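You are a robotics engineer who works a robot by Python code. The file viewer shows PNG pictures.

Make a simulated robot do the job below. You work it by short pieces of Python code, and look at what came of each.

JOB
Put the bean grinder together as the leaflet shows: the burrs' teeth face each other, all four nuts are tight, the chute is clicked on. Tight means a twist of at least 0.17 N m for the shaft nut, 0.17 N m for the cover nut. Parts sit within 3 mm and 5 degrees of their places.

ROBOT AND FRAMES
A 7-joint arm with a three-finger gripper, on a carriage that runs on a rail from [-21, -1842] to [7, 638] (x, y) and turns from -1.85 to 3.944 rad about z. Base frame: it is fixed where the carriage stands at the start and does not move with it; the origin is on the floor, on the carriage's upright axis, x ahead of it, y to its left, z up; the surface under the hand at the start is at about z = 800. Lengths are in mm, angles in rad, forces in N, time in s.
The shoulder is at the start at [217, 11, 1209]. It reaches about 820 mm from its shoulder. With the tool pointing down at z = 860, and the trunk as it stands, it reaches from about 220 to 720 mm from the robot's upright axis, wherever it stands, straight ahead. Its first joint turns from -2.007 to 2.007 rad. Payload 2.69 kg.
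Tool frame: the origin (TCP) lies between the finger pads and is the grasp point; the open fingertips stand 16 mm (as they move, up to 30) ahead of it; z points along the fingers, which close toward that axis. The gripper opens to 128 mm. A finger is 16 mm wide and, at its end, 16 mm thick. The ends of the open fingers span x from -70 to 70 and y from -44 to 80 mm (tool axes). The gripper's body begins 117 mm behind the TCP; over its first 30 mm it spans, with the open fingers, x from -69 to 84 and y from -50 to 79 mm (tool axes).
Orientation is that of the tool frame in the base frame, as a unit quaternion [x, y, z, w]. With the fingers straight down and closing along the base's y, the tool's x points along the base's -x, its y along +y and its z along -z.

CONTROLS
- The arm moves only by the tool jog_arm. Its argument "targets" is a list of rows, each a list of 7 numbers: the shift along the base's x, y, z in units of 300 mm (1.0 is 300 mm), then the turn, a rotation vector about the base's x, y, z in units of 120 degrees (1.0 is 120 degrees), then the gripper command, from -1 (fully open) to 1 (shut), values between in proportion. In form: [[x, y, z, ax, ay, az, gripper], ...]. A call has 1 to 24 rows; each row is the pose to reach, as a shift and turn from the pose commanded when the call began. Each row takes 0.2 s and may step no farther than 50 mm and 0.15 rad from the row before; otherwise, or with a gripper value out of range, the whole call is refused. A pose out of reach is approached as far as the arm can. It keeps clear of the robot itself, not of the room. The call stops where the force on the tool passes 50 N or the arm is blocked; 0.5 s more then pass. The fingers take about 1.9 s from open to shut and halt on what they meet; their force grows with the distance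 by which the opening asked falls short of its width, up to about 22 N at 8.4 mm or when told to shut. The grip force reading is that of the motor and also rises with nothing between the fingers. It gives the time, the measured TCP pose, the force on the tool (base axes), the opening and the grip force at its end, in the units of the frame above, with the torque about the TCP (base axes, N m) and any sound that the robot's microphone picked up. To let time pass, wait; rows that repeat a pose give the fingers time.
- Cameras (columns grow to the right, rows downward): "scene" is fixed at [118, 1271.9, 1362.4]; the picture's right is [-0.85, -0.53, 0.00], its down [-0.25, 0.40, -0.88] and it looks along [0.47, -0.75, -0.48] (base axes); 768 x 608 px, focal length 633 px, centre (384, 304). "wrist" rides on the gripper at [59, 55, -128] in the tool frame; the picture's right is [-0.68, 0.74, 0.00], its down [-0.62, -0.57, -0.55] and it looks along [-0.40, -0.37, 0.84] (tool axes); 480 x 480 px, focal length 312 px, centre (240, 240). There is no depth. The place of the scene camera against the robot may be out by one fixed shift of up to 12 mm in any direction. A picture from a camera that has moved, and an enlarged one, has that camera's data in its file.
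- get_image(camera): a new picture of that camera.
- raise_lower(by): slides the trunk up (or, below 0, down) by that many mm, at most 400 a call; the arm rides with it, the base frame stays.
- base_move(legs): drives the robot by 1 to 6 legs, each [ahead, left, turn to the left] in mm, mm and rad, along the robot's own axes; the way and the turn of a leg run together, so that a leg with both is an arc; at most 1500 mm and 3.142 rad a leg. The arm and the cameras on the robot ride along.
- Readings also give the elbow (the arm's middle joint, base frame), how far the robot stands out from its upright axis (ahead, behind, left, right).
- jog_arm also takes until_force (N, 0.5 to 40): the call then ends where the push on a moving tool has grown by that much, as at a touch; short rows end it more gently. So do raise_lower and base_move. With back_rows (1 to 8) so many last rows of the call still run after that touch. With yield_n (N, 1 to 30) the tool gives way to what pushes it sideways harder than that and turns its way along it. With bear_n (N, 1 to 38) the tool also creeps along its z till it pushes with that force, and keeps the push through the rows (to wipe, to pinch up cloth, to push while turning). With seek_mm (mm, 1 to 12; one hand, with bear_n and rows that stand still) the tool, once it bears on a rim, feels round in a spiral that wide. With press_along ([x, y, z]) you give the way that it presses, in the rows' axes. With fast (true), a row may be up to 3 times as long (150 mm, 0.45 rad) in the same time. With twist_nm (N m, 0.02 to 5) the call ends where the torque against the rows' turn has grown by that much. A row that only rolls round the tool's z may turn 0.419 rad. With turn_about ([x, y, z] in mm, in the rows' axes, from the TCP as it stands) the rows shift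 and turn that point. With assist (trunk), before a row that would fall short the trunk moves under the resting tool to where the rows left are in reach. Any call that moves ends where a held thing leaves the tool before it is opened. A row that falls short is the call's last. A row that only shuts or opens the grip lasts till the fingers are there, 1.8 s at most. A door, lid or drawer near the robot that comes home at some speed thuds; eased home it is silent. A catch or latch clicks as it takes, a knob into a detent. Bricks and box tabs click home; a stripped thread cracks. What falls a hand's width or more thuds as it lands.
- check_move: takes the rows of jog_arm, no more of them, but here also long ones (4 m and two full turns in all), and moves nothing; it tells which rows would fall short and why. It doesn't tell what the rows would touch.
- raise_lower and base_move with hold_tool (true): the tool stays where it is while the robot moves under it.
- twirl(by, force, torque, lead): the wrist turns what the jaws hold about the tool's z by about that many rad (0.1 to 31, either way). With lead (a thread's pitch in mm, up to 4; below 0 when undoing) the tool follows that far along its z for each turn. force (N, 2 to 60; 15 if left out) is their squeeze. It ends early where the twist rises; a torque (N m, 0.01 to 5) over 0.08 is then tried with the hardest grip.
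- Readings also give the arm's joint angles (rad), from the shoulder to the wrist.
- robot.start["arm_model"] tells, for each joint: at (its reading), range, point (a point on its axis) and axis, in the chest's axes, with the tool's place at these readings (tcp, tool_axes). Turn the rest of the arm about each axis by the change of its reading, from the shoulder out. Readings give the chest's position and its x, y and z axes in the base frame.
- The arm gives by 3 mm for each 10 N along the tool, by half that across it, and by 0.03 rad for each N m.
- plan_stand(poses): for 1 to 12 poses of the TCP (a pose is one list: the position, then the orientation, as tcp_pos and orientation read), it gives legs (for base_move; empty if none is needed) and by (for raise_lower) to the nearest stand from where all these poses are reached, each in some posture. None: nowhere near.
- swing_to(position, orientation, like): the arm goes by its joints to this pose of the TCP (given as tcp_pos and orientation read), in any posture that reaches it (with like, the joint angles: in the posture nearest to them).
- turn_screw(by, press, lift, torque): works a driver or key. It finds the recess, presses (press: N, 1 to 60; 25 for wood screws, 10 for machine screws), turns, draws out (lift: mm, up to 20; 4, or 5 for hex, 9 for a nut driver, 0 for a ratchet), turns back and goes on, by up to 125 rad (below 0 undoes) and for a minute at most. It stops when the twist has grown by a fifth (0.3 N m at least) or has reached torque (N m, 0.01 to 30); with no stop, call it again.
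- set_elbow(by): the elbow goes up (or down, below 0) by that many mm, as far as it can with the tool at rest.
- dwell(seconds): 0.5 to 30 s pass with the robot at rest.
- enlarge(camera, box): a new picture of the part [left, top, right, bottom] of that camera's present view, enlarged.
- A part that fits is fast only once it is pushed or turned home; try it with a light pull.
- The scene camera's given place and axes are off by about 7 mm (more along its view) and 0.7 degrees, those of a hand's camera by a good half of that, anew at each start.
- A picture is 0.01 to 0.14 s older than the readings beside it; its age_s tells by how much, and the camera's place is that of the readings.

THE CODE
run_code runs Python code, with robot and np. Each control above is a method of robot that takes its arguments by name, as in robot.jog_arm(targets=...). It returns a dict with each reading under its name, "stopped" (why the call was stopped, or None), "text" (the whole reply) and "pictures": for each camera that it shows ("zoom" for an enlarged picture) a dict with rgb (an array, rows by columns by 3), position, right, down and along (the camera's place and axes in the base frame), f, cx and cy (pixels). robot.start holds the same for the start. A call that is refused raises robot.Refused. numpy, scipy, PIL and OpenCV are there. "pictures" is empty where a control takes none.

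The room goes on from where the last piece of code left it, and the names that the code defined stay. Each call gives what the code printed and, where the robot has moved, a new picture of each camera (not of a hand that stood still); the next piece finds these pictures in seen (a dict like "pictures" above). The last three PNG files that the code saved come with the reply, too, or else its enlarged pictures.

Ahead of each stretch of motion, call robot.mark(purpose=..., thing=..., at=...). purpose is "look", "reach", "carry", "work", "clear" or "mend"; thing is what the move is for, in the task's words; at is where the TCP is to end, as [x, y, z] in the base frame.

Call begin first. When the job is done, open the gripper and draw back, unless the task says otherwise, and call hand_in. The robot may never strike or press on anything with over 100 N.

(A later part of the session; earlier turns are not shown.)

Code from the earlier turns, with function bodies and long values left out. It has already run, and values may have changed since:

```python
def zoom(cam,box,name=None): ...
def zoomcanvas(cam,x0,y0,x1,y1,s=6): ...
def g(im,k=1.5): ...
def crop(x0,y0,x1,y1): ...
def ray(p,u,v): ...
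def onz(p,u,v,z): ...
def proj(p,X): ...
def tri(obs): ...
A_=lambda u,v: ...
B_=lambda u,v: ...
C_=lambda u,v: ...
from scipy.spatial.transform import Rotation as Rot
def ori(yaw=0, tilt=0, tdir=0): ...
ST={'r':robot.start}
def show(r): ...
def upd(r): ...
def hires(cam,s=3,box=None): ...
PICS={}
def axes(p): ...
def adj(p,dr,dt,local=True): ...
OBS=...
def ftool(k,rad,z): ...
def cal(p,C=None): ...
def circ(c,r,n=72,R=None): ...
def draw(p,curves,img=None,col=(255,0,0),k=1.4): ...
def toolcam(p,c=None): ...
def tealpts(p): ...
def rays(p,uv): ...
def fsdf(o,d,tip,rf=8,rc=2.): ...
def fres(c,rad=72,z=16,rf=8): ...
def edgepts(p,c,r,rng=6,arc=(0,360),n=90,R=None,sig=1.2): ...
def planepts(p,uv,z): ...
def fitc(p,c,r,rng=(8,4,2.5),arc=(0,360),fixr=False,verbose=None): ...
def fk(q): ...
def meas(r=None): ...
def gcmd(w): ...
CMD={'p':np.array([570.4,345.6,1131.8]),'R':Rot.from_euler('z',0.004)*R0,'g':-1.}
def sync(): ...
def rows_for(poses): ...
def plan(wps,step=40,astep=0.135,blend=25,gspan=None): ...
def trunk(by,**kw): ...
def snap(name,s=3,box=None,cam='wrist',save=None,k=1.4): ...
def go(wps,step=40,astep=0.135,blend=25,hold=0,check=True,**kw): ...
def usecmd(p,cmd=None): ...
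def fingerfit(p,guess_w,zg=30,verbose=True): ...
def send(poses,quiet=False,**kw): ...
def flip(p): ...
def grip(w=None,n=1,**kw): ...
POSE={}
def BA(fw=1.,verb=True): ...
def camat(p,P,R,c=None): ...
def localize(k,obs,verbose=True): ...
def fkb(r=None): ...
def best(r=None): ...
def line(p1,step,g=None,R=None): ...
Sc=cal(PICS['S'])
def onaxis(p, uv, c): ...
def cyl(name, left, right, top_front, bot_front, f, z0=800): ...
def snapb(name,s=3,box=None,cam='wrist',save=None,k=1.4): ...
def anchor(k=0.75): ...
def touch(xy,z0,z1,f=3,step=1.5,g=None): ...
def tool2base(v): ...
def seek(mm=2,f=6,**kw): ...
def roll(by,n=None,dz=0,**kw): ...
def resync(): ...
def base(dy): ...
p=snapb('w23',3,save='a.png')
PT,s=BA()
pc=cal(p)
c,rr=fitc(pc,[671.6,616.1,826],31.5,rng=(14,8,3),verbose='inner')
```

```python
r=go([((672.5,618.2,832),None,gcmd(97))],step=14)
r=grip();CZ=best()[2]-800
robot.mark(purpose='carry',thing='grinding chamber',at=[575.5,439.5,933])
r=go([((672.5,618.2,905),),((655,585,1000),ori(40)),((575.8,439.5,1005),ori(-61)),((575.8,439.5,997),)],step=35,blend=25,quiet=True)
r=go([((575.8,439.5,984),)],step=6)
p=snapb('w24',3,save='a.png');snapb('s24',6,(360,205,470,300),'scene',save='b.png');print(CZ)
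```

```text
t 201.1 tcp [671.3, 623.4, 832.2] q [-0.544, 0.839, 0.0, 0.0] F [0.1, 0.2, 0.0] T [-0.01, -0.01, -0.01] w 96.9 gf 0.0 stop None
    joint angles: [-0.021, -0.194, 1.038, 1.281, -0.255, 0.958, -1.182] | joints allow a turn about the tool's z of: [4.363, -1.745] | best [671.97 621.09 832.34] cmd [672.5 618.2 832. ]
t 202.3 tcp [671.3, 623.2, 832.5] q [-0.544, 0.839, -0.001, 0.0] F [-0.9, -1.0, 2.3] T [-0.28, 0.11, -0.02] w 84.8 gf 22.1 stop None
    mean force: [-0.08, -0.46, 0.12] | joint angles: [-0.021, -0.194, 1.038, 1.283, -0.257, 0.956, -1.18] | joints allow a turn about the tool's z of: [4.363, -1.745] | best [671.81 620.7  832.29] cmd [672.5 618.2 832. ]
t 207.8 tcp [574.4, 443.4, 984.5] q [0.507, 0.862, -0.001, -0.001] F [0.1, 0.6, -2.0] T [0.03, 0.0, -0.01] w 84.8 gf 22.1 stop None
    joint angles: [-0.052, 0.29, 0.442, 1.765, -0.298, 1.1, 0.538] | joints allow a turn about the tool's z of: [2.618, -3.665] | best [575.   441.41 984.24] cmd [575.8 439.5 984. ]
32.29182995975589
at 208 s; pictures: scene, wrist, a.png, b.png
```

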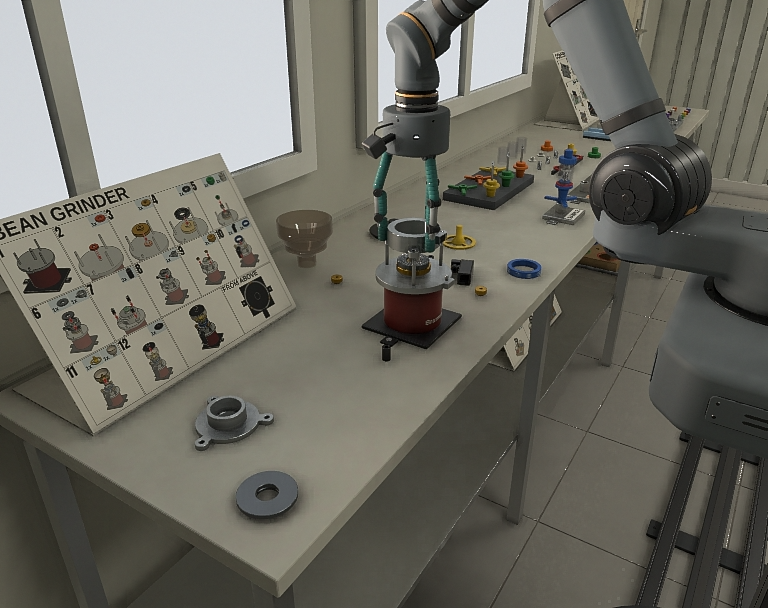

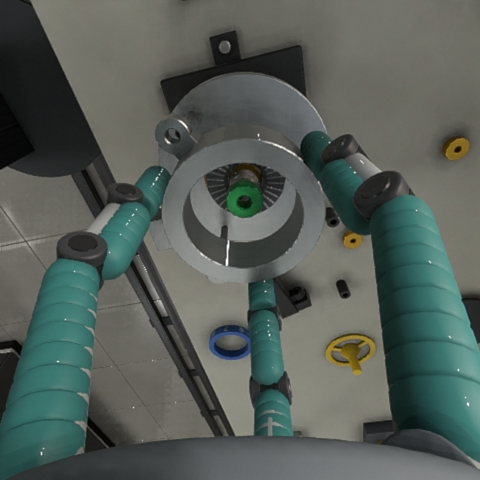

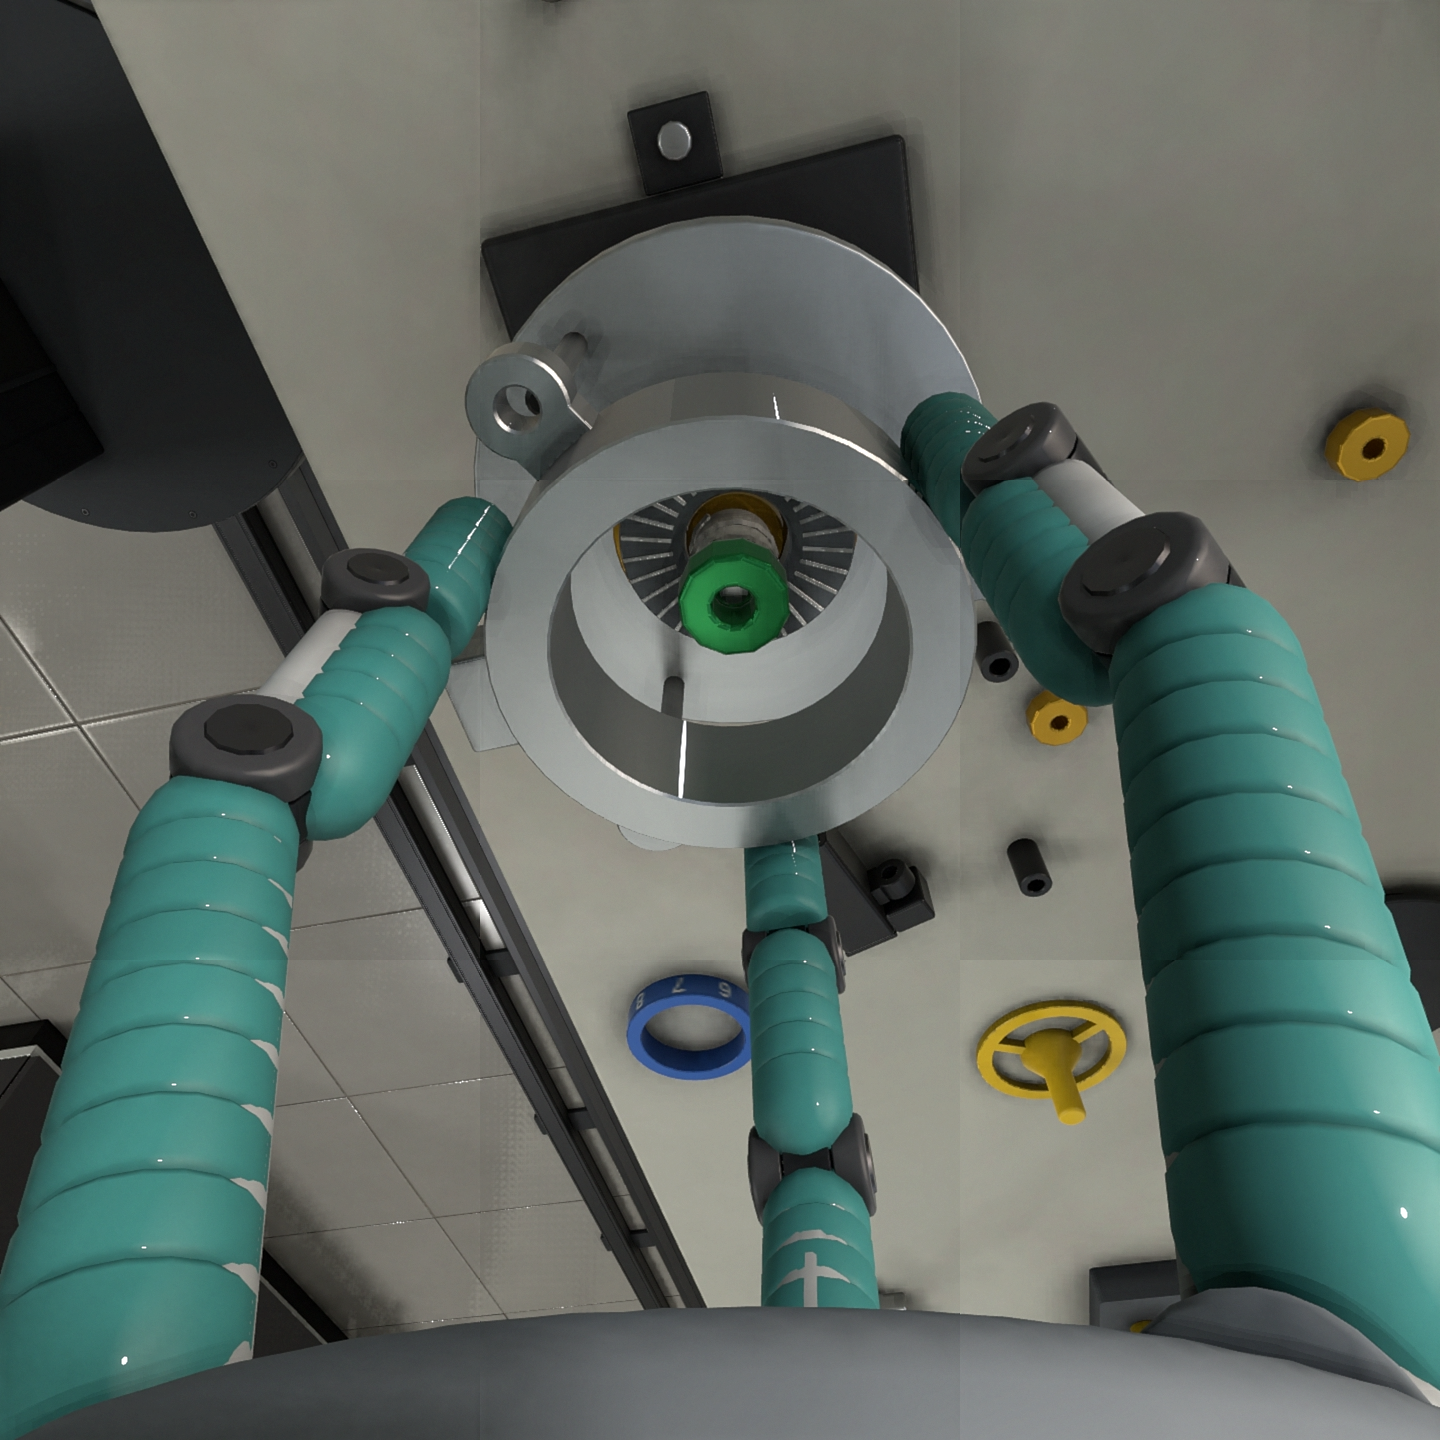

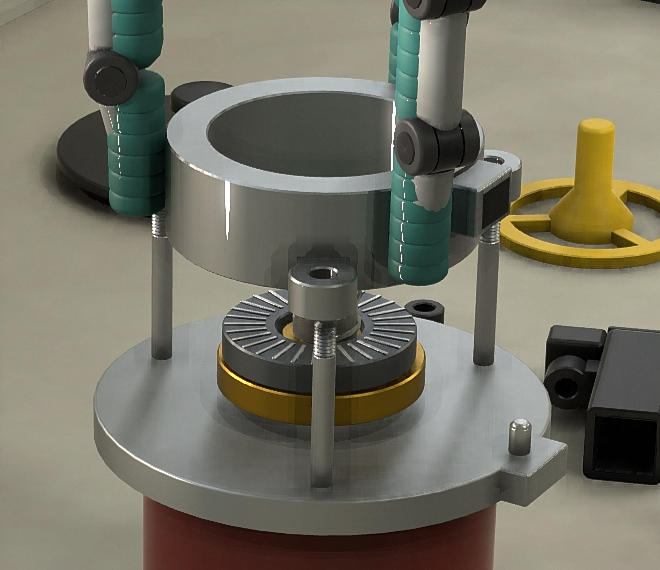

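```python
o=[('screw',674,140),('nut2',1375,448),('nut3',1060,722),('sp3',1000,666),('sp2',1036,884),('guard',1071,1116),('st240b',673,687),('st120b',575,345)]
localize('w24',o)
pw=camat(p,*POSE['w24']);zb=POSE['w24'][0][2]
c,_=fitc(pw,[575,441,zb-CZ+26],31.5,rng=(10,5,3),verbose='inner');fitc(pw,c,43,rng=(6,3),verbose='outer')
h,_=fitc(pw,[*planepts(pw,np.array([[517,408.]]),zb-CZ+9)[0]],3.8,rng=(6,3),verbose='lug hole')
print('lug angle',np.degrees(np.arctan2(*(h-c)[1::-1])),np.hypot(*(h-c)[:2]))
fitc(pw,[575,440,950.5],4.4,rng=(10,5,3),verbose='nut hole');fitc(pw,[575,440,950.5],11,rng=(10,5,3),arc=(180,330),verbose='nut rim');fitc(pw,[575,440,900],63,rng=(10,5,3),arc=(40,120),fixr=True,verbose='plate')
print(PT['st120'],PT['st120b'],PT['st240'],PT['st240b'],PT['st0'],PT['st0b'])
ps=cal(PICS['s24']);print(onz(ps,322,273,zb-CZ+9),onz(ps,492,159,zb-CZ+9));fitc(ps,c,43,rng=(10,5,3),verbose='outer scene')
```

```text
w24 [-3.6   0.41 -0.29  0.44  0.78 -0.4 ] tip [575.31 442.08 953.85] [ 0.04 -0.03 -0.17  0.12 -0.11  0.26  0.01  0.23 -0.06  0.19  0.39 -0.21  0.95 -0.99 -0.36 -0.37]
inner [574.78 441.98 977.55] dia 63.54 n 85 mad 0.07
outer [574.94 441.5  977.55] dia 85.84 n 84 mad 0.07
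lug hole [549.06 488.77 960.55] dia 7.66 n 87 mad 0.07
lug angle 118.80721362873749 53.3889918795205
nut hole [575.19 439.11 950.5 ] dia 9.09 n 86 mad 0.21
nut rim [575.1  439.21 950.5 ] dia 22.44 n 78 mad 0.12
plate [575.74 440.88 900.  ] dia 126.00 n 84 mad 0.10
[549.63 485.35 946.33] [549.37 485.91 899.73] [548.03 394.65 947.02] [548.97 394.23 899.66] [627.82 439.12 946.58] [628.06 438.84 899.9 ]
[549.95 487.04 960.55] [549.33 392.63 960.55]
outer scene [576.96 438.5  977.55] dia 85.04 n 67 mad 0.20
at 208 s; pictures: none, as the robot has not moved
```

```python
r=send(line([575.9,438.4,981.5],5,R=ori(-60.9)))
```

```text
t 208.3 tcp [575.4, 441.0, 982.1] q [0.507, 0.862, -0.001, -0.001] F [-0.1, -0.6, -1.8] T [0.02, 0.0, 0.04] w 84.8 gf 21.8 stop None
    joint angles: [-0.049, 0.291, 0.447, 1.766, -0.297, 1.093, 0.534] | joints allow a turn about the tool's z of: [2.618, -3.665] | best [575.59 439.04 981.97] cmd [575.9 438.4 981.5]
at 208 s; pictures: scene, wrist
```

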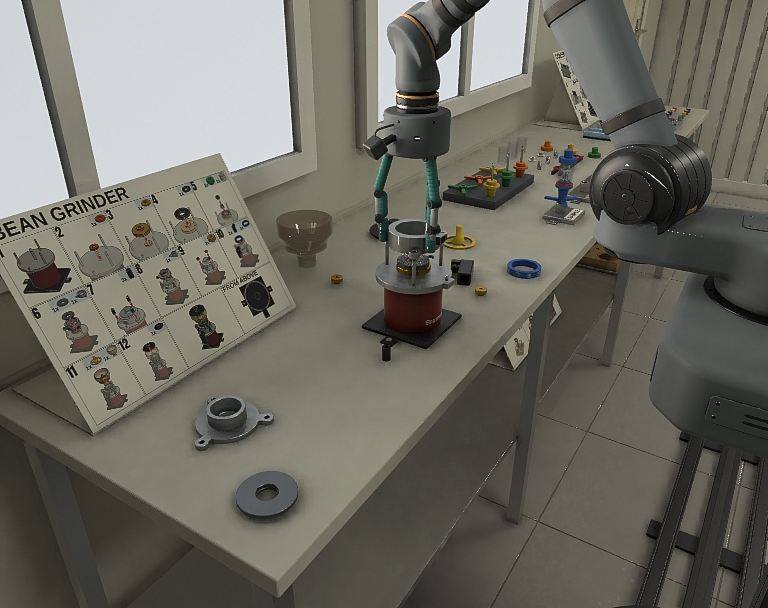

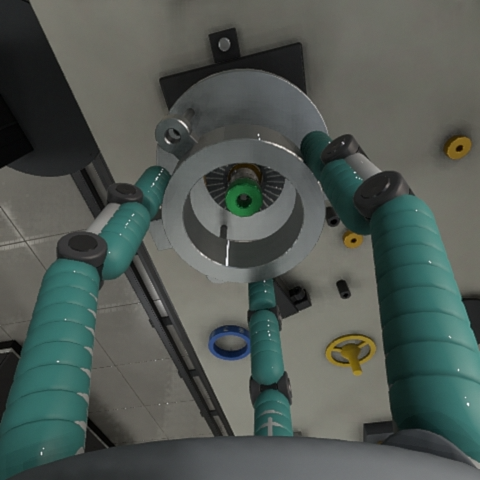

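```python
robot.mark(purpose='work',thing='grinding chamber',at=[575.5,439,932])
r=send(line([575.8,438.6,928],3),until_force=5)
snapb('s24',6,(360,205,470,300),'scene',save='b.png');
```

```text
t 210.1 tcp [574.7, 440.6, 970.5] q [0.507, 0.862, -0.001, -0.001] F [0.0, -0.2, -2.3] T [-0.06, -0.03, -0.1] w 84.8 gf 22.1 stop stopped in row 6: the force on the tool changed by as much as was asked; the commanded pose now lies on the row's line, as far along as the tool got
    joint angles: [-0.054, 0.298, 0.468, 1.787, -0.281, 1.042, 0.548] | joints allow a turn about the tool's z of: [2.618, -3.665] | best [575.26 438.87 970.25] cmd [575.88 438.44 970.25]
at 210 s; pictures: scene, wrist, b.png
```

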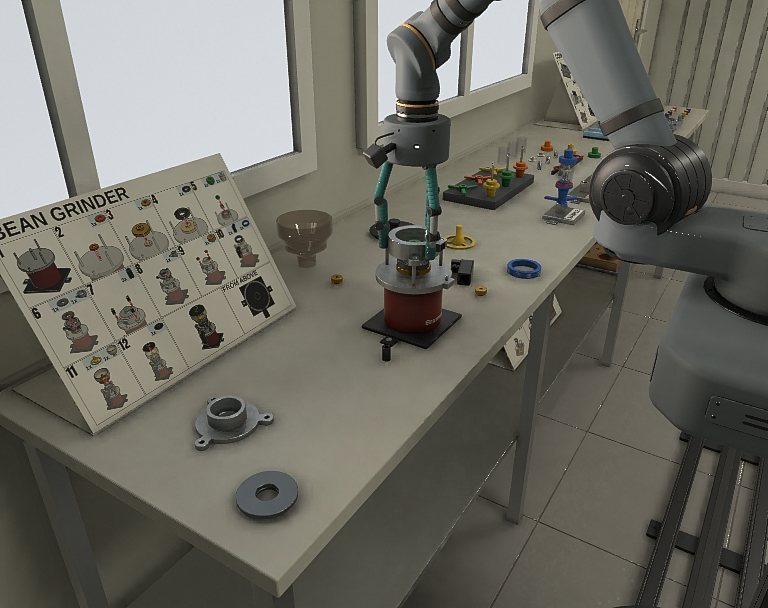

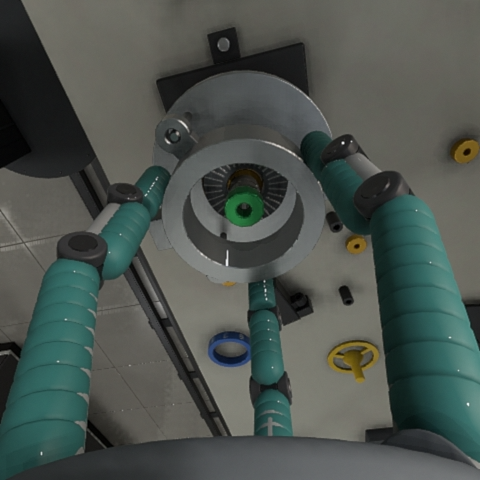

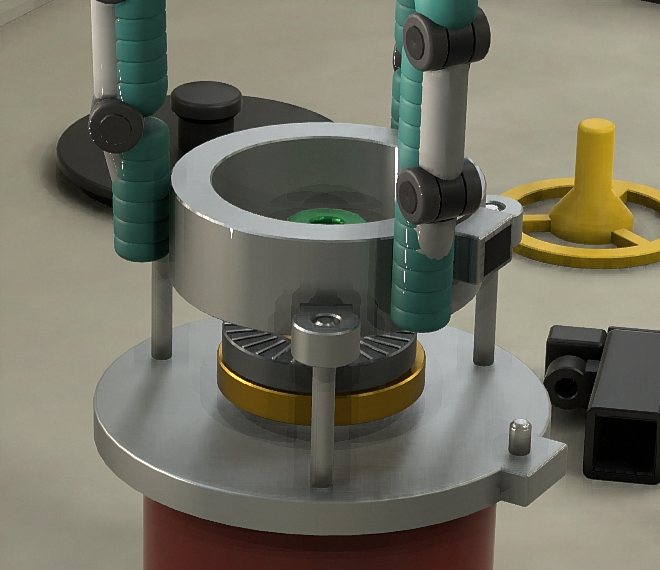

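```python
r=seek(1.5,6)
snapb('s24',6,(360,205,470,300),'scene',save='b.png');
```

```text
t 217.1 tcp [576.1, 441.5, 931.8] q [0.504, 0.863, -0.002, -0.002] F [-0.1, -0.5, -1.8] T [-0.03, 0.0, 0.0] w 84.8 gf 21.6 stop stopped in row 2: it sank and bears again, or is held from two sides; the commanded pose is now the measured one
    mean force: [0.14, -0.71, -0.08] | joint angles: [-0.068, 0.319, 0.545, 1.838, -0.237, 0.89, 0.585] | joints allow a turn about the tool's z of: [2.618, -3.84] | the tool went since the first touch: [0.2, -0.4, -37.8] | best [575.95 438.97 931.86] cmd [575.95 438.97 931.86]
at 217 s; pictures: scene, wrist, b.png
```

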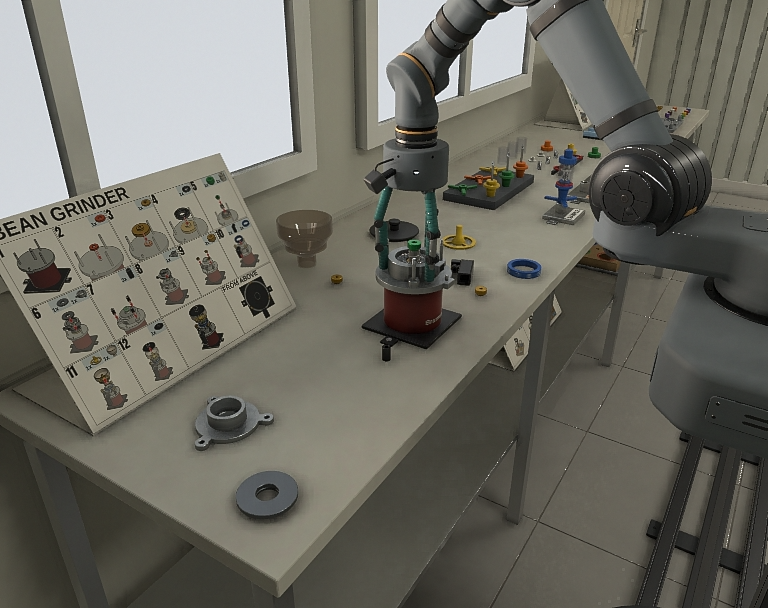

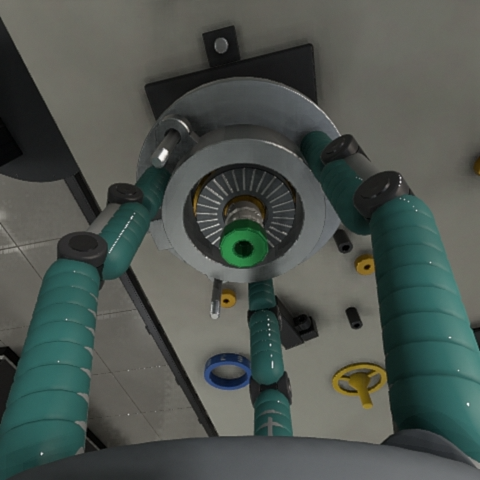

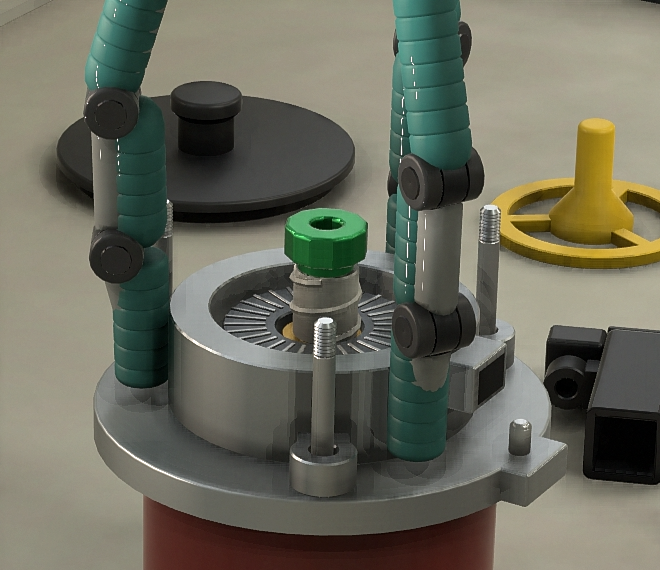

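```python
robot.mark(purpose='clear',thing='grinding chamber',at=[576,439,995])
r=send([(CMD['p']+[0,0,0.5],CMD['R'],gcmd(96))]*2,quiet=True)
r=go([((576,439,995),ori(-61),gcmd(96))],quiet=True)
robot.mark(purpose='reach',thing='upper burr',at=[515.5,887,831])
r=go([((560,560,996),ori(-52)),((515.5,887,915),ori(-30),gcmd(86)),((515.5,887,860),)],blend=30)
p=snapb('w25',3,save='a.png');pc=cal(p)
c,rr=fitc(pc,[515.5,887,809],35.3,rng=(20,8,3),arc=(180,400),verbose='burr');fitc(pc,c,13.5,rng=(8,4,3),verbose='hole');
snapb('s25',6,(225,460,310,530),'scene',save='b.png',k=2);
```

```text
t 222.5 tcp [513.3, 888.3, 856.2] q [0.258, 0.966, 0.001, 0.001] F [0.1, 1.0, 1.1] T [0.0, -0.01, 0.05] w 85.9 gf 0.0 stop None
    joint angles: [-0.674, -0.012, 0.878, 1.536, -0.22, 0.846, 0.995] | joints allow a turn about the tool's z of: [2.094, -4.014] | best [513.99 885.85 855.84] cmd [515.5 887.  860. ]
burr [515.34 887.91 809.  ] dia 71.38 n 90 mad 0.07
hole [515.44 888.43 809.  ] dia 27.25 n 79 mad 0.08
at 223 s; pictures: scene, wrist, a.png, b.png
```

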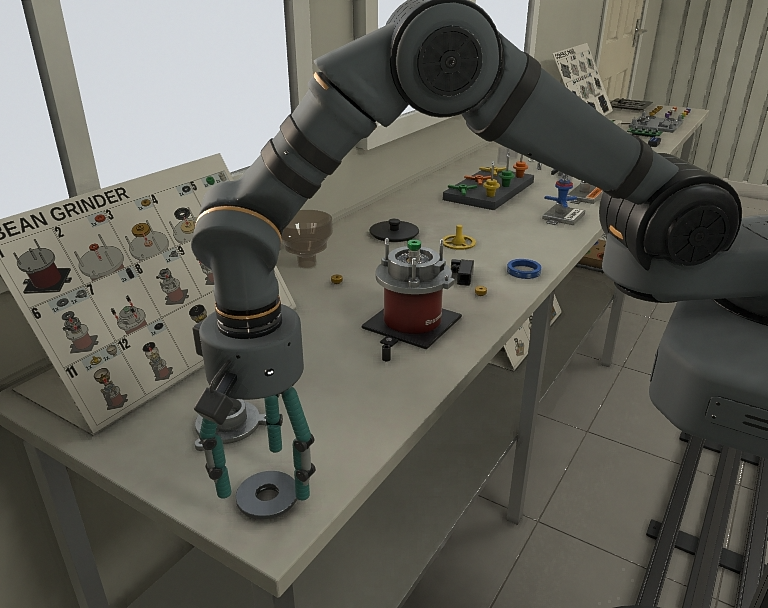

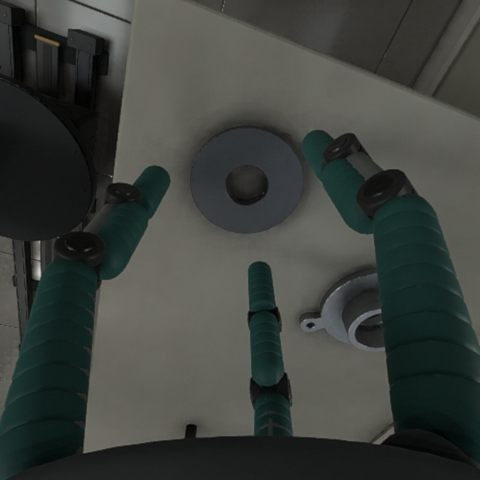

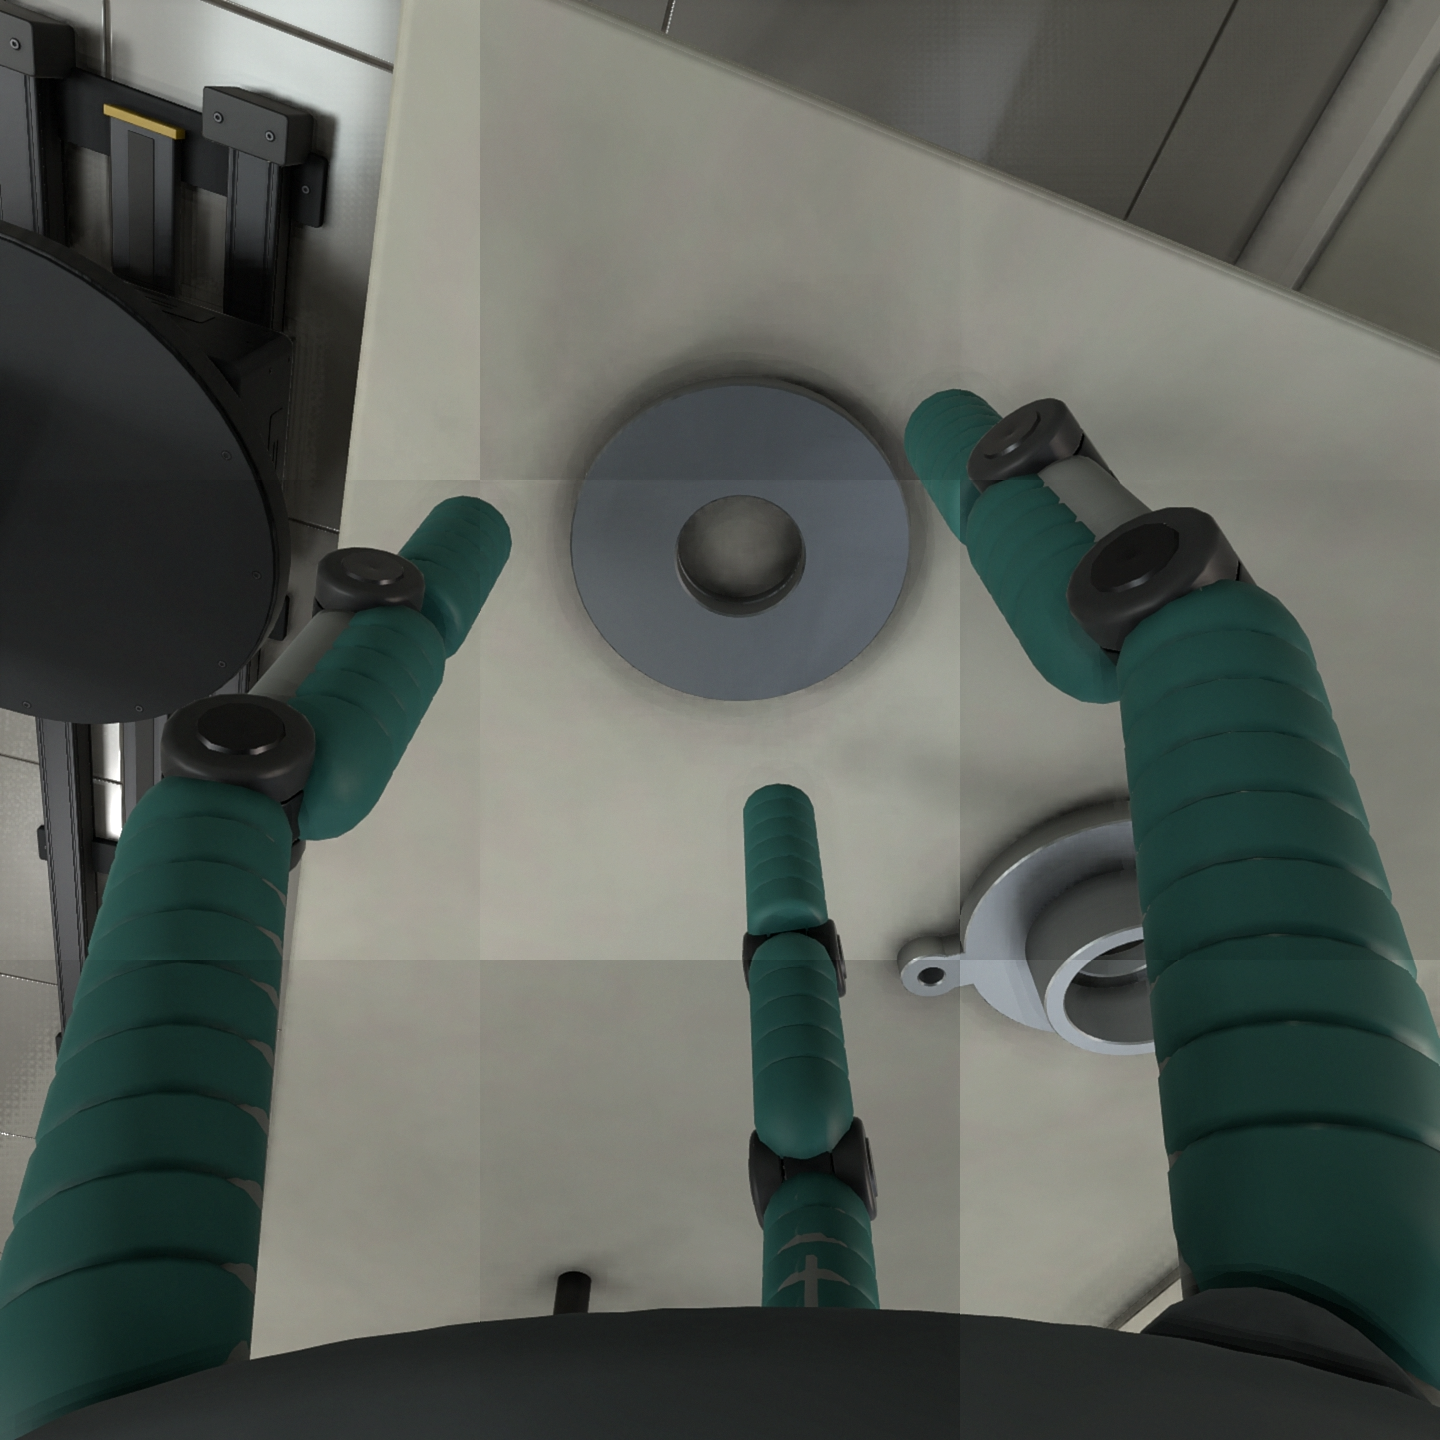

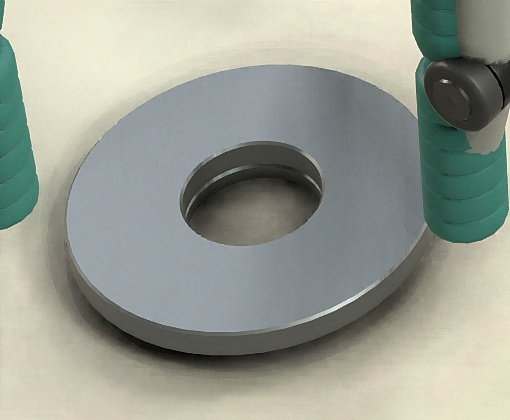

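```python
CMD['p'][2]-=2.0
r=go([((515.6,888.2,838),None,gcmd(81))],step=14,quiet=True);print(best())
CMD['p'][2]=best()[2]
r=send(line([515.6,888.2,829.9],3))
p=snapb('w26',3,(120,100,380,300),save='a.png');pc=toolcam(p);fitc(pc,[0,0,best()[2]-809.3],35.5,rng=(20,8,3),arc=(150,300),verbose='burr');fingerfit(snapb('w26f',3),81,27)
```

```text
[516.62 886.57 838.84]
t 224.3 tcp [514.9, 889.9, 831.8] q [0.258, 0.966, 0.0, 0.0] F [0.2, -0.8, -0.4] T [0.0, 0.03, 0.02] w 80.9 gf 0.0 stop None
    joint angles: [-0.675, -0.01, 0.941, 1.52, -0.204, 0.791, 1.011] | joints allow a turn about the tool's z of: [2.094, -4.014] | best [515.7  887.23 831.6 ] cmd [515.6 888.2 829.9]
burr [ 0.21  0.44 22.3 ] dia 71.46 n 90 mad 0.06
rad,z,dx,dy [48.31 27.58 -0.08 -0.17] mad 0.06766537009092688 [49, 44, 48]
at 224 s; pictures: scene, wrist, a.png
```

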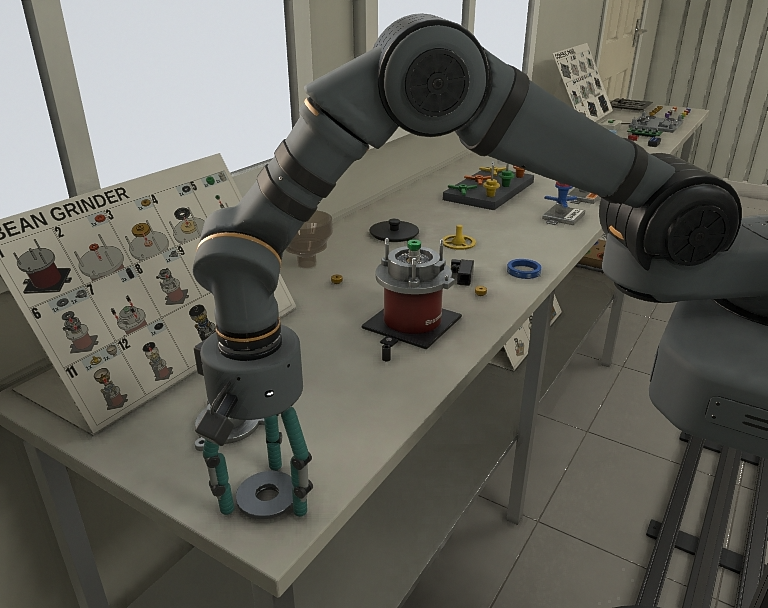

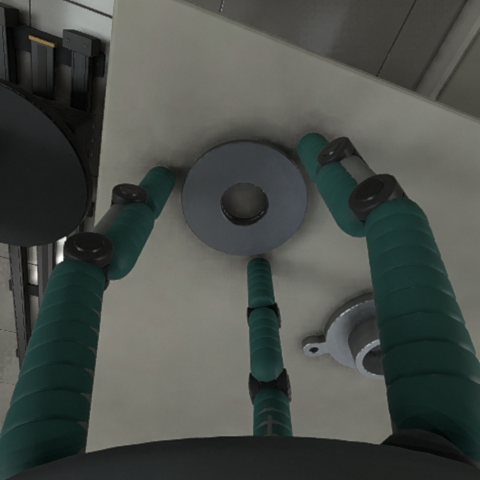

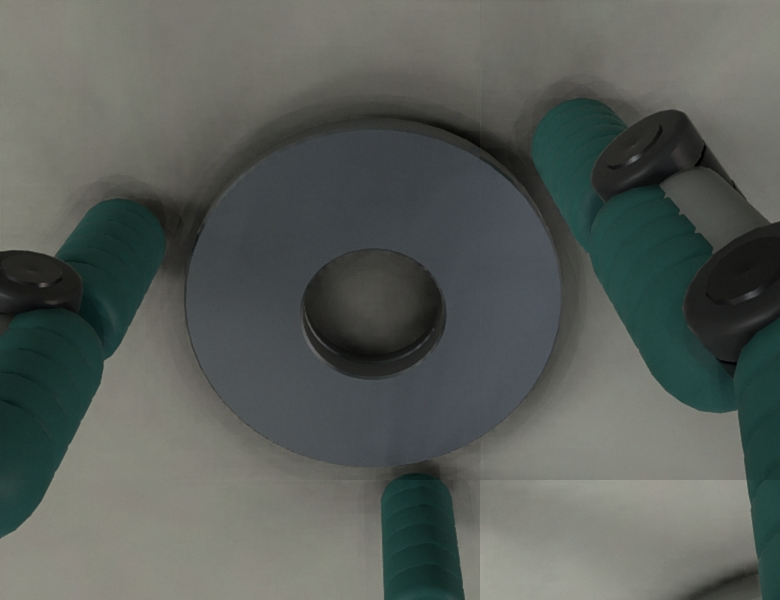

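```python
r=send([(CMD['p']+[0,0,-1.6],CMD['R'],gcmd(76)),(CMD['p']+[0,0,-1.6],CMD['R'],1.)]);UZ=best()[2]-800
CMD['p'][2]=best()[2]
robot.mark(purpose='carry',thing='upper burr',at=[575.5,439.3,955])
r=go([((515.6,888.2,870),)],step=20)
snapb('s26',6,(215,440,315,530),'scene',save='b.png',k=2);
```

```text
t 225.4 tcp [515.6, 890.3, 829.9] q [0.258, 0.966, 0.001, 0.001] F [-0.9, -0.2, 0.1] T [0.01, -0.04, 0.05] w 70.8 gf 21.6 stop None
    joint angles: [-0.675, -0.01, 0.944, 1.52, -0.202, 0.787, 1.012] | joints allow a turn about the tool's z of: [2.094, -4.014] | best [515.97 887.5  830.01] cmd [515.6 888.2 828.3]
t 226.5 tcp [514.4, 891.6, 870.0] q [0.258, 0.966, 0.001, 0.001] F [0.1, 0.1, -2.6] T [0.0, -0.04, -0.02] w 70.8 gf 21.5 stop None
    joint angles: [-0.672, -0.019, 0.853, 1.515, -0.236, 0.899, 0.984] | joints allow a turn about the tool's z of: [2.094, -4.014] | best [515.3  889.26 869.87] cmd [515.6 888.2 870. ]
at 226 s; pictures: scene, wrist, b.png
```

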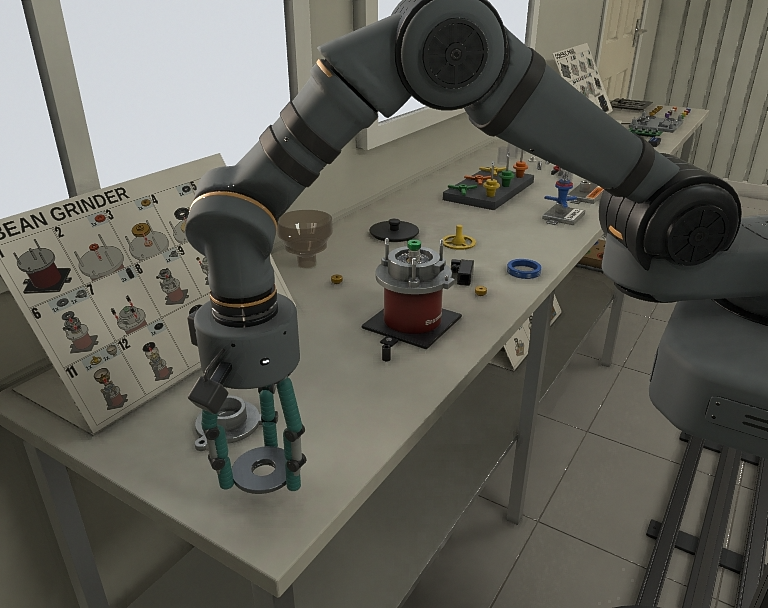

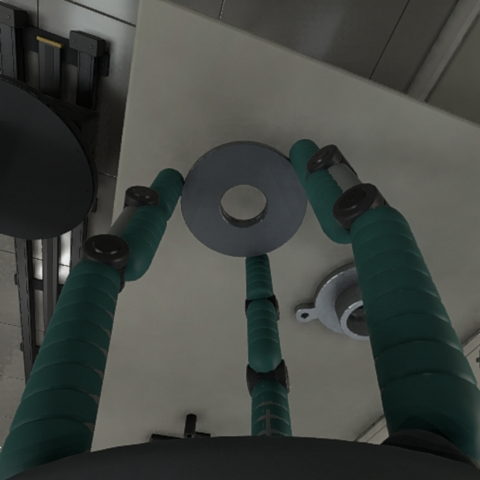

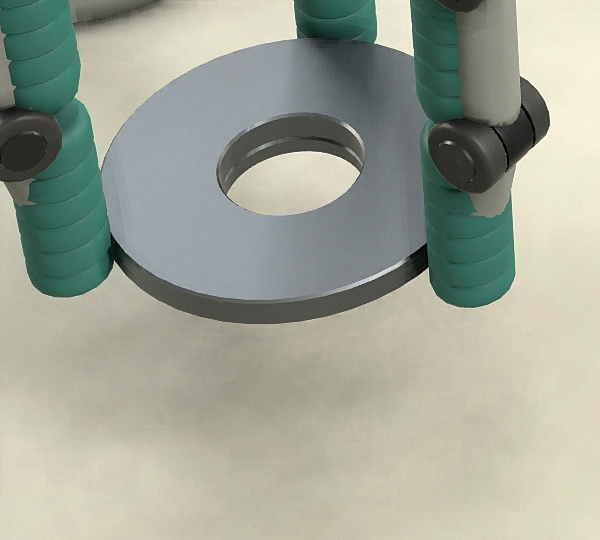

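```python
r=go([((560,590,1004),),((575.6,439.3,1004),),((575.6,439.3,997),)],step=33,blend=25,quiet=True)
r=go([((575.6,439.3,985),)],step=6)
p=snapb('w27',6,(164,110,324,270),save='a.png');pc=toolcam(p);zb=best()[2]
fitc(pc,[0,0,UZ-9.4],13.4,rng=(10,6,3),verbose='hole');fitc(pc,[0,0,zb-950.5],4.4,rng=(20,10,6,3),verbose='nut hole')
fitc(pc,[0,0,UZ-9.4],35.6,rng=(10,6,3),arc=(150,300),verbose='rim');fitc(pc,[0,0,zb-925.7],43,rng=(20,10,6,3),arc=(-10,100),fixr=True,verbose='chamber')
```

```text
t 231.2 tcp [575.5, 440.7, 983.8] q [0.258, 0.966, 0.001, 0.0] F [-0.1, 0.2, -1.3] T [-0.01, -0.01, 0.01] w 70.8 gf 21.6 stop None
    joint angles: [0.045, 0.162, 0.429, 1.785, -0.291, 1.086, 0.028] | joints allow a turn about the tool's z of: [3.142, -3.142] | best [575.62 438.43 984.12] cmd [575.6 439.3 985. ]
hole [ 0.63  0.44 20.61] dia 26.97 n 87 mad 0.06
nut hole [-0.32  0.75 33.62] dia 9.20 n 81 mad 0.10
rim [ 0.4   0.24 20.61] dia 71.20 n 89 mad 0.03
chamber [-0.04  0.88 58.42] dia 86.00 n 81 mad 0.03
at 231 s; pictures: scene, wrist, a.png
```

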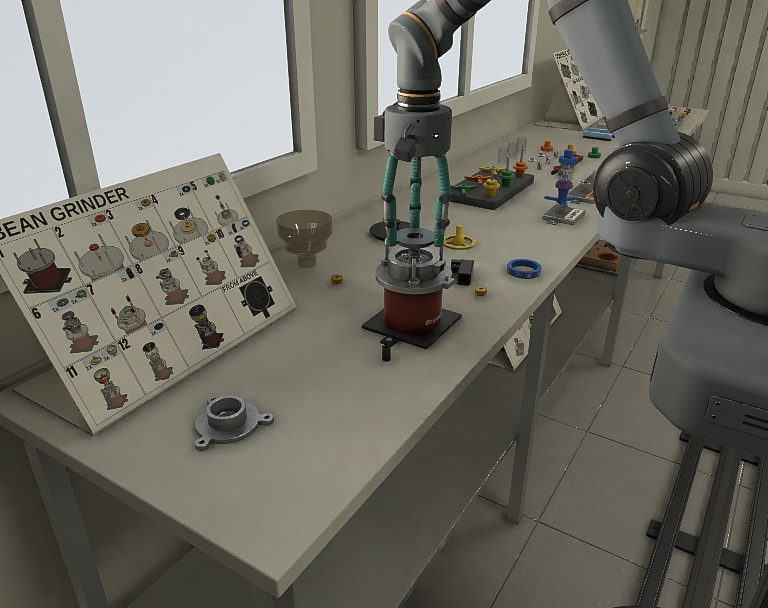

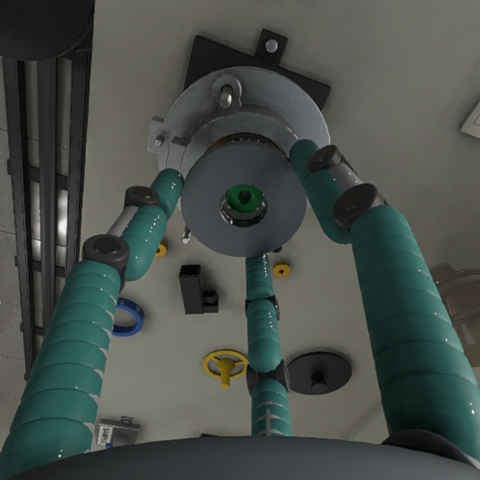

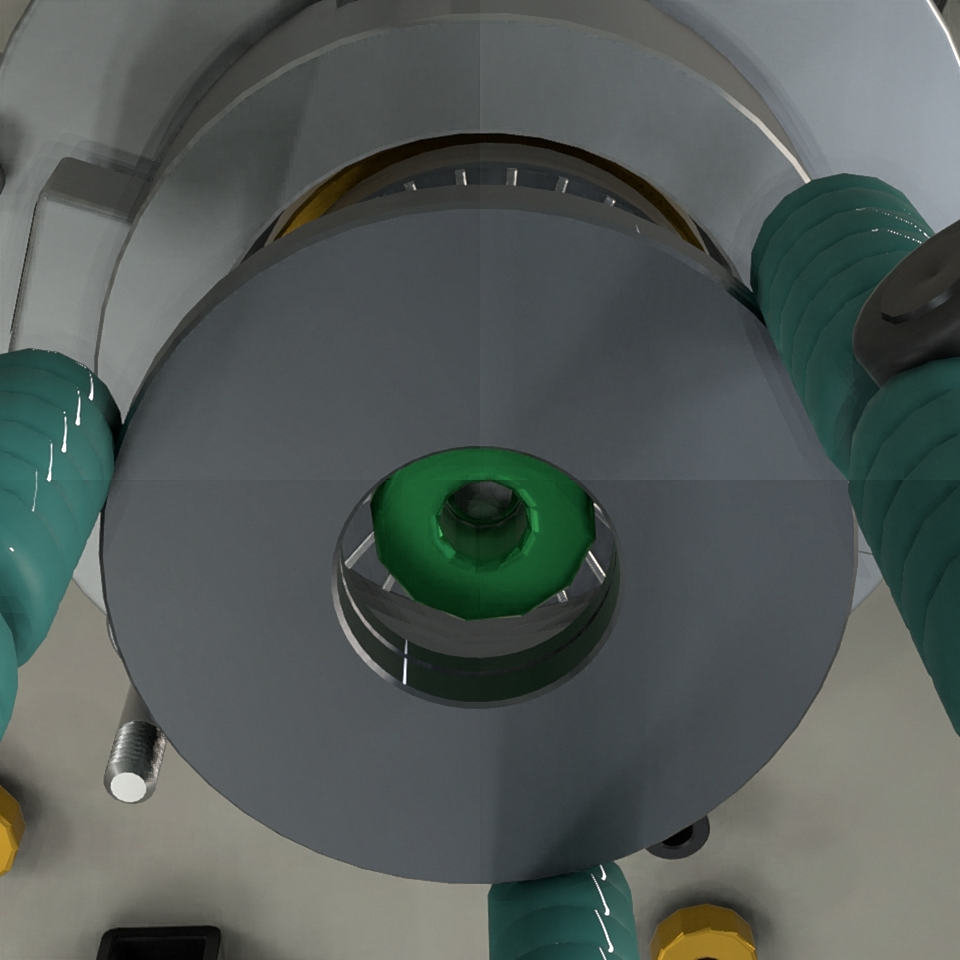

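```python
robot.mark(purpose='work',thing='upper burr',at=[576,439,954])
r=send(line([576.1,439.6,981],4)+[(np.array([576.1,439.6,z]),CMD['R'],1.) for z in np.arange(977,947,-3.)],until_force=4)
p=snapb('w28',6,(164,110,324,270),save='a.png');pc=toolcam(p);zb=best()[2]
fitc(pc,[0,0,UZ-9.4],35.6,rng=(10,6,3),arc=(150,300),verbose='rim');fitc(pc,[0,0,zb-925.7],43,rng=(20,10,6,3),arc=(-10,100),fixr=True,verbose='chamber')
snapb('s28',6,(360,205,470,300),'scene',save='b.png');
```

```text
t 233.9 tcp [575.6, 440.8, 958.8] q [0.258, 0.966, 0.001, 0.001] F [0.0, -0.7, -2.4] T [-0.03, -0.01, 0.0] w 70.8 gf 21.2 stop stopped in row 11: the force on the tool changed by as much as was asked; the commanded pose now lies on the row's line, as far along as the tool got
    joint angles: [0.035, 0.173, 0.48, 1.822, -0.258, 0.979, 0.061] | joints allow a turn about the tool's z of: [3.142, -3.316] | best [576.54 438.94 958.76] cmd [576.01 439.55 958.76]
rim [ 0.42  0.27 20.61] dia 71.31 n 89 mad 0.03
chamber [ 0.27 -1.31 33.06] dia 86.00 n 72 mad 0.02
at 234 s; pictures: scene, wrist, a.png, b.png
```

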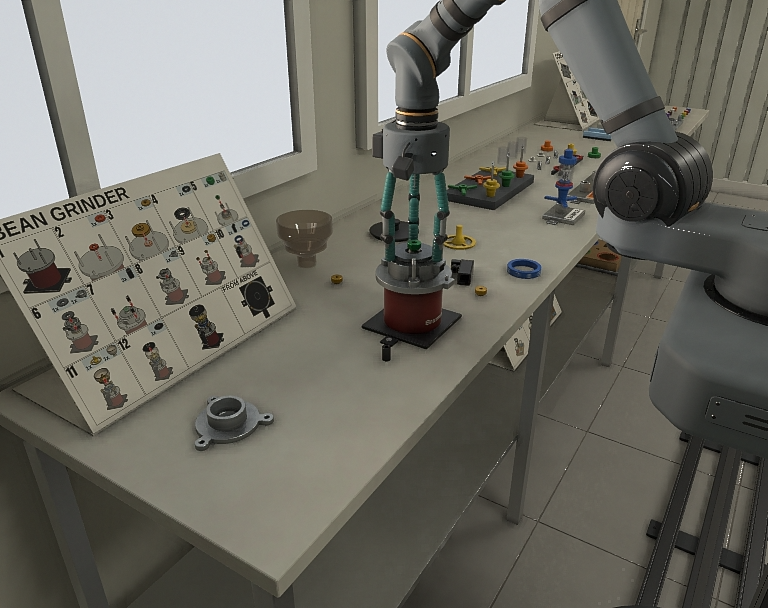

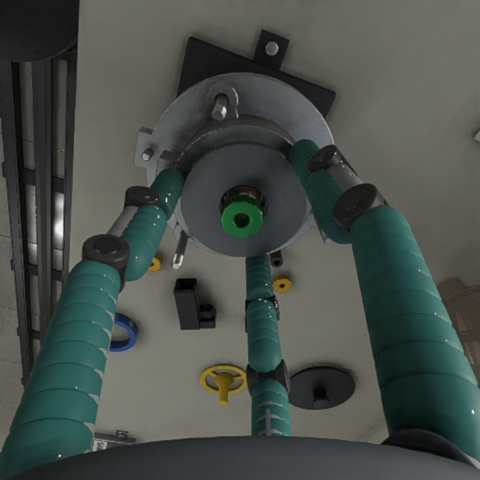

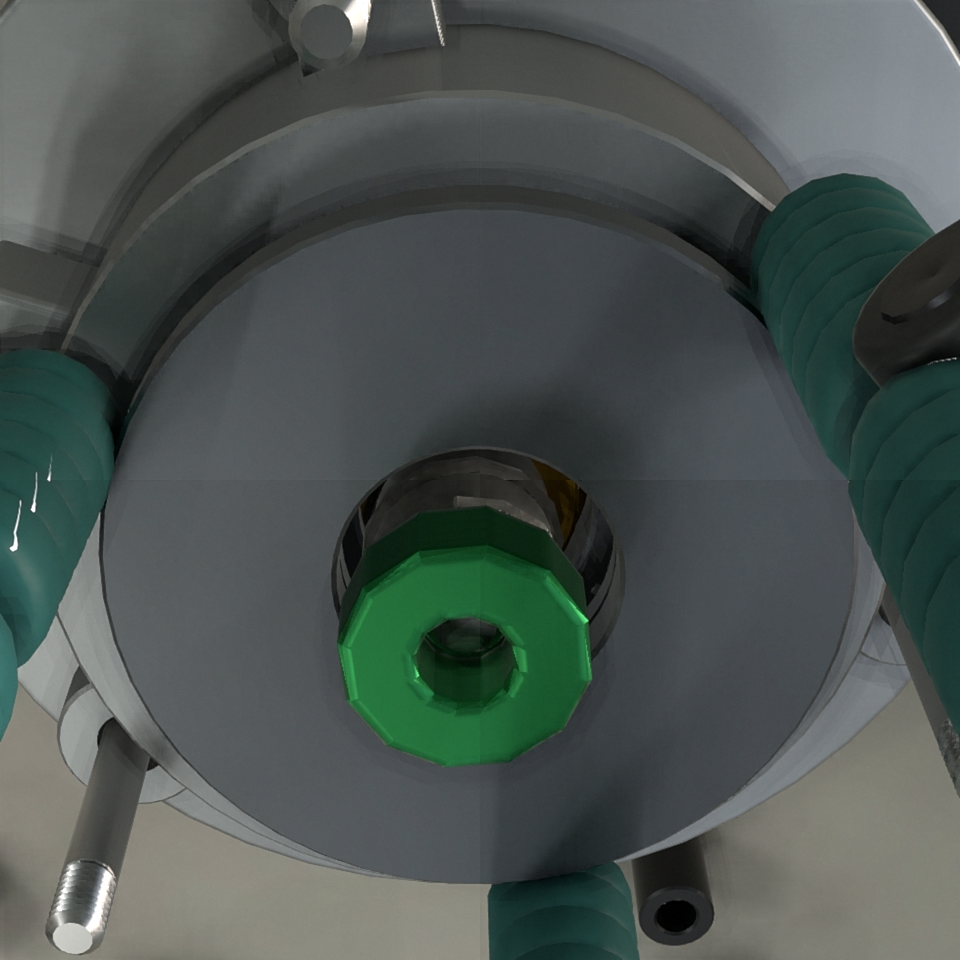

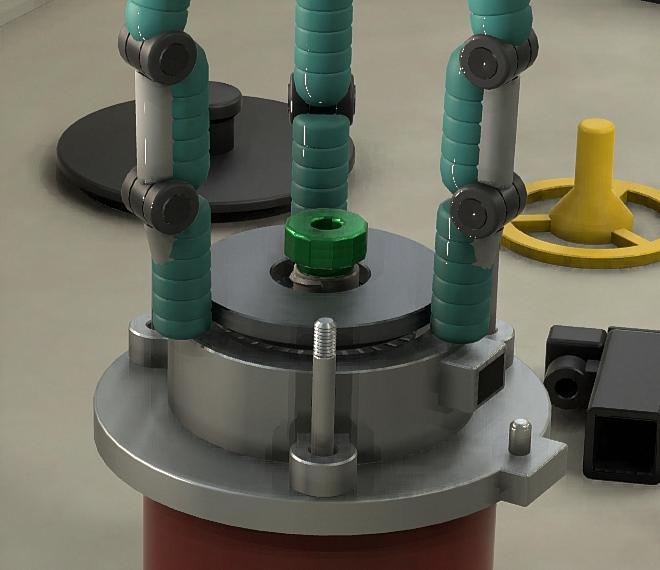

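```python
fitc(pc,[1,-1,zb-950.5],4.4,rng=(20,10,6,3),verbose='nut hole');fitc(pc,[1,-1,zb-928.5],43,rng=(20,10,6,3),arc=(-10,100),fixr=True,verbose='chamber')
r=seek(2.5,5)
p=snapb('w28',6,(164,110,324,270),save='a.png');pc=toolcam(p);zb=best()[2]
fitc(pc,[0,0,UZ-9.4],35.6,rng=(10,6,3),arc=(150,300),verbose='rim');fitc(pc,[0,0,zb-928.5],43,rng=(20,10,6,3),arc=(-10,100),fixr=True,verbose='chamber')
snapb('s28',6,(360,205,470,300),'scene',save='b.png');
```

```text
nut hole [ 0.03 -1.62  8.26] dia 8.86 n 78 mad 0.06
chamber [ 0.68 -0.88 30.26] dia 86.00 n 71 mad 0.04
t 241.2 tcp [575.9, 440.0, 956.9] q [0.248, 0.969, 0.001, 0.0] F [-0.5, 2.6, 0.6] T [-0.01, -0.06, -0.01] w 70.8 gf 21.2 stop stopped in row 2: it sank and bears again, or is held from two sides; the commanded pose is now the measured one
    mean force: [0.02, -0.37, 2.77] | joint angles: [0.042, 0.169, 0.483, 1.826, -0.255, 0.974, 0.037] | joints allow a turn about the tool's z of: [3.142, -3.142] | the tool went since the first touch: [-0.1, -2.3, -1.2] | best [576.07 437.77 956.95] cmd [576.07 437.77 956.95]
rim [ 0.35  0.29 20.61] dia 71.29 n 88 mad 0.03
chamber [ 0.72 -0.03 28.45] dia 86.00 n 61 mad 0.06
at 241 s; pictures: scene, wrist, a.png, b.png
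```

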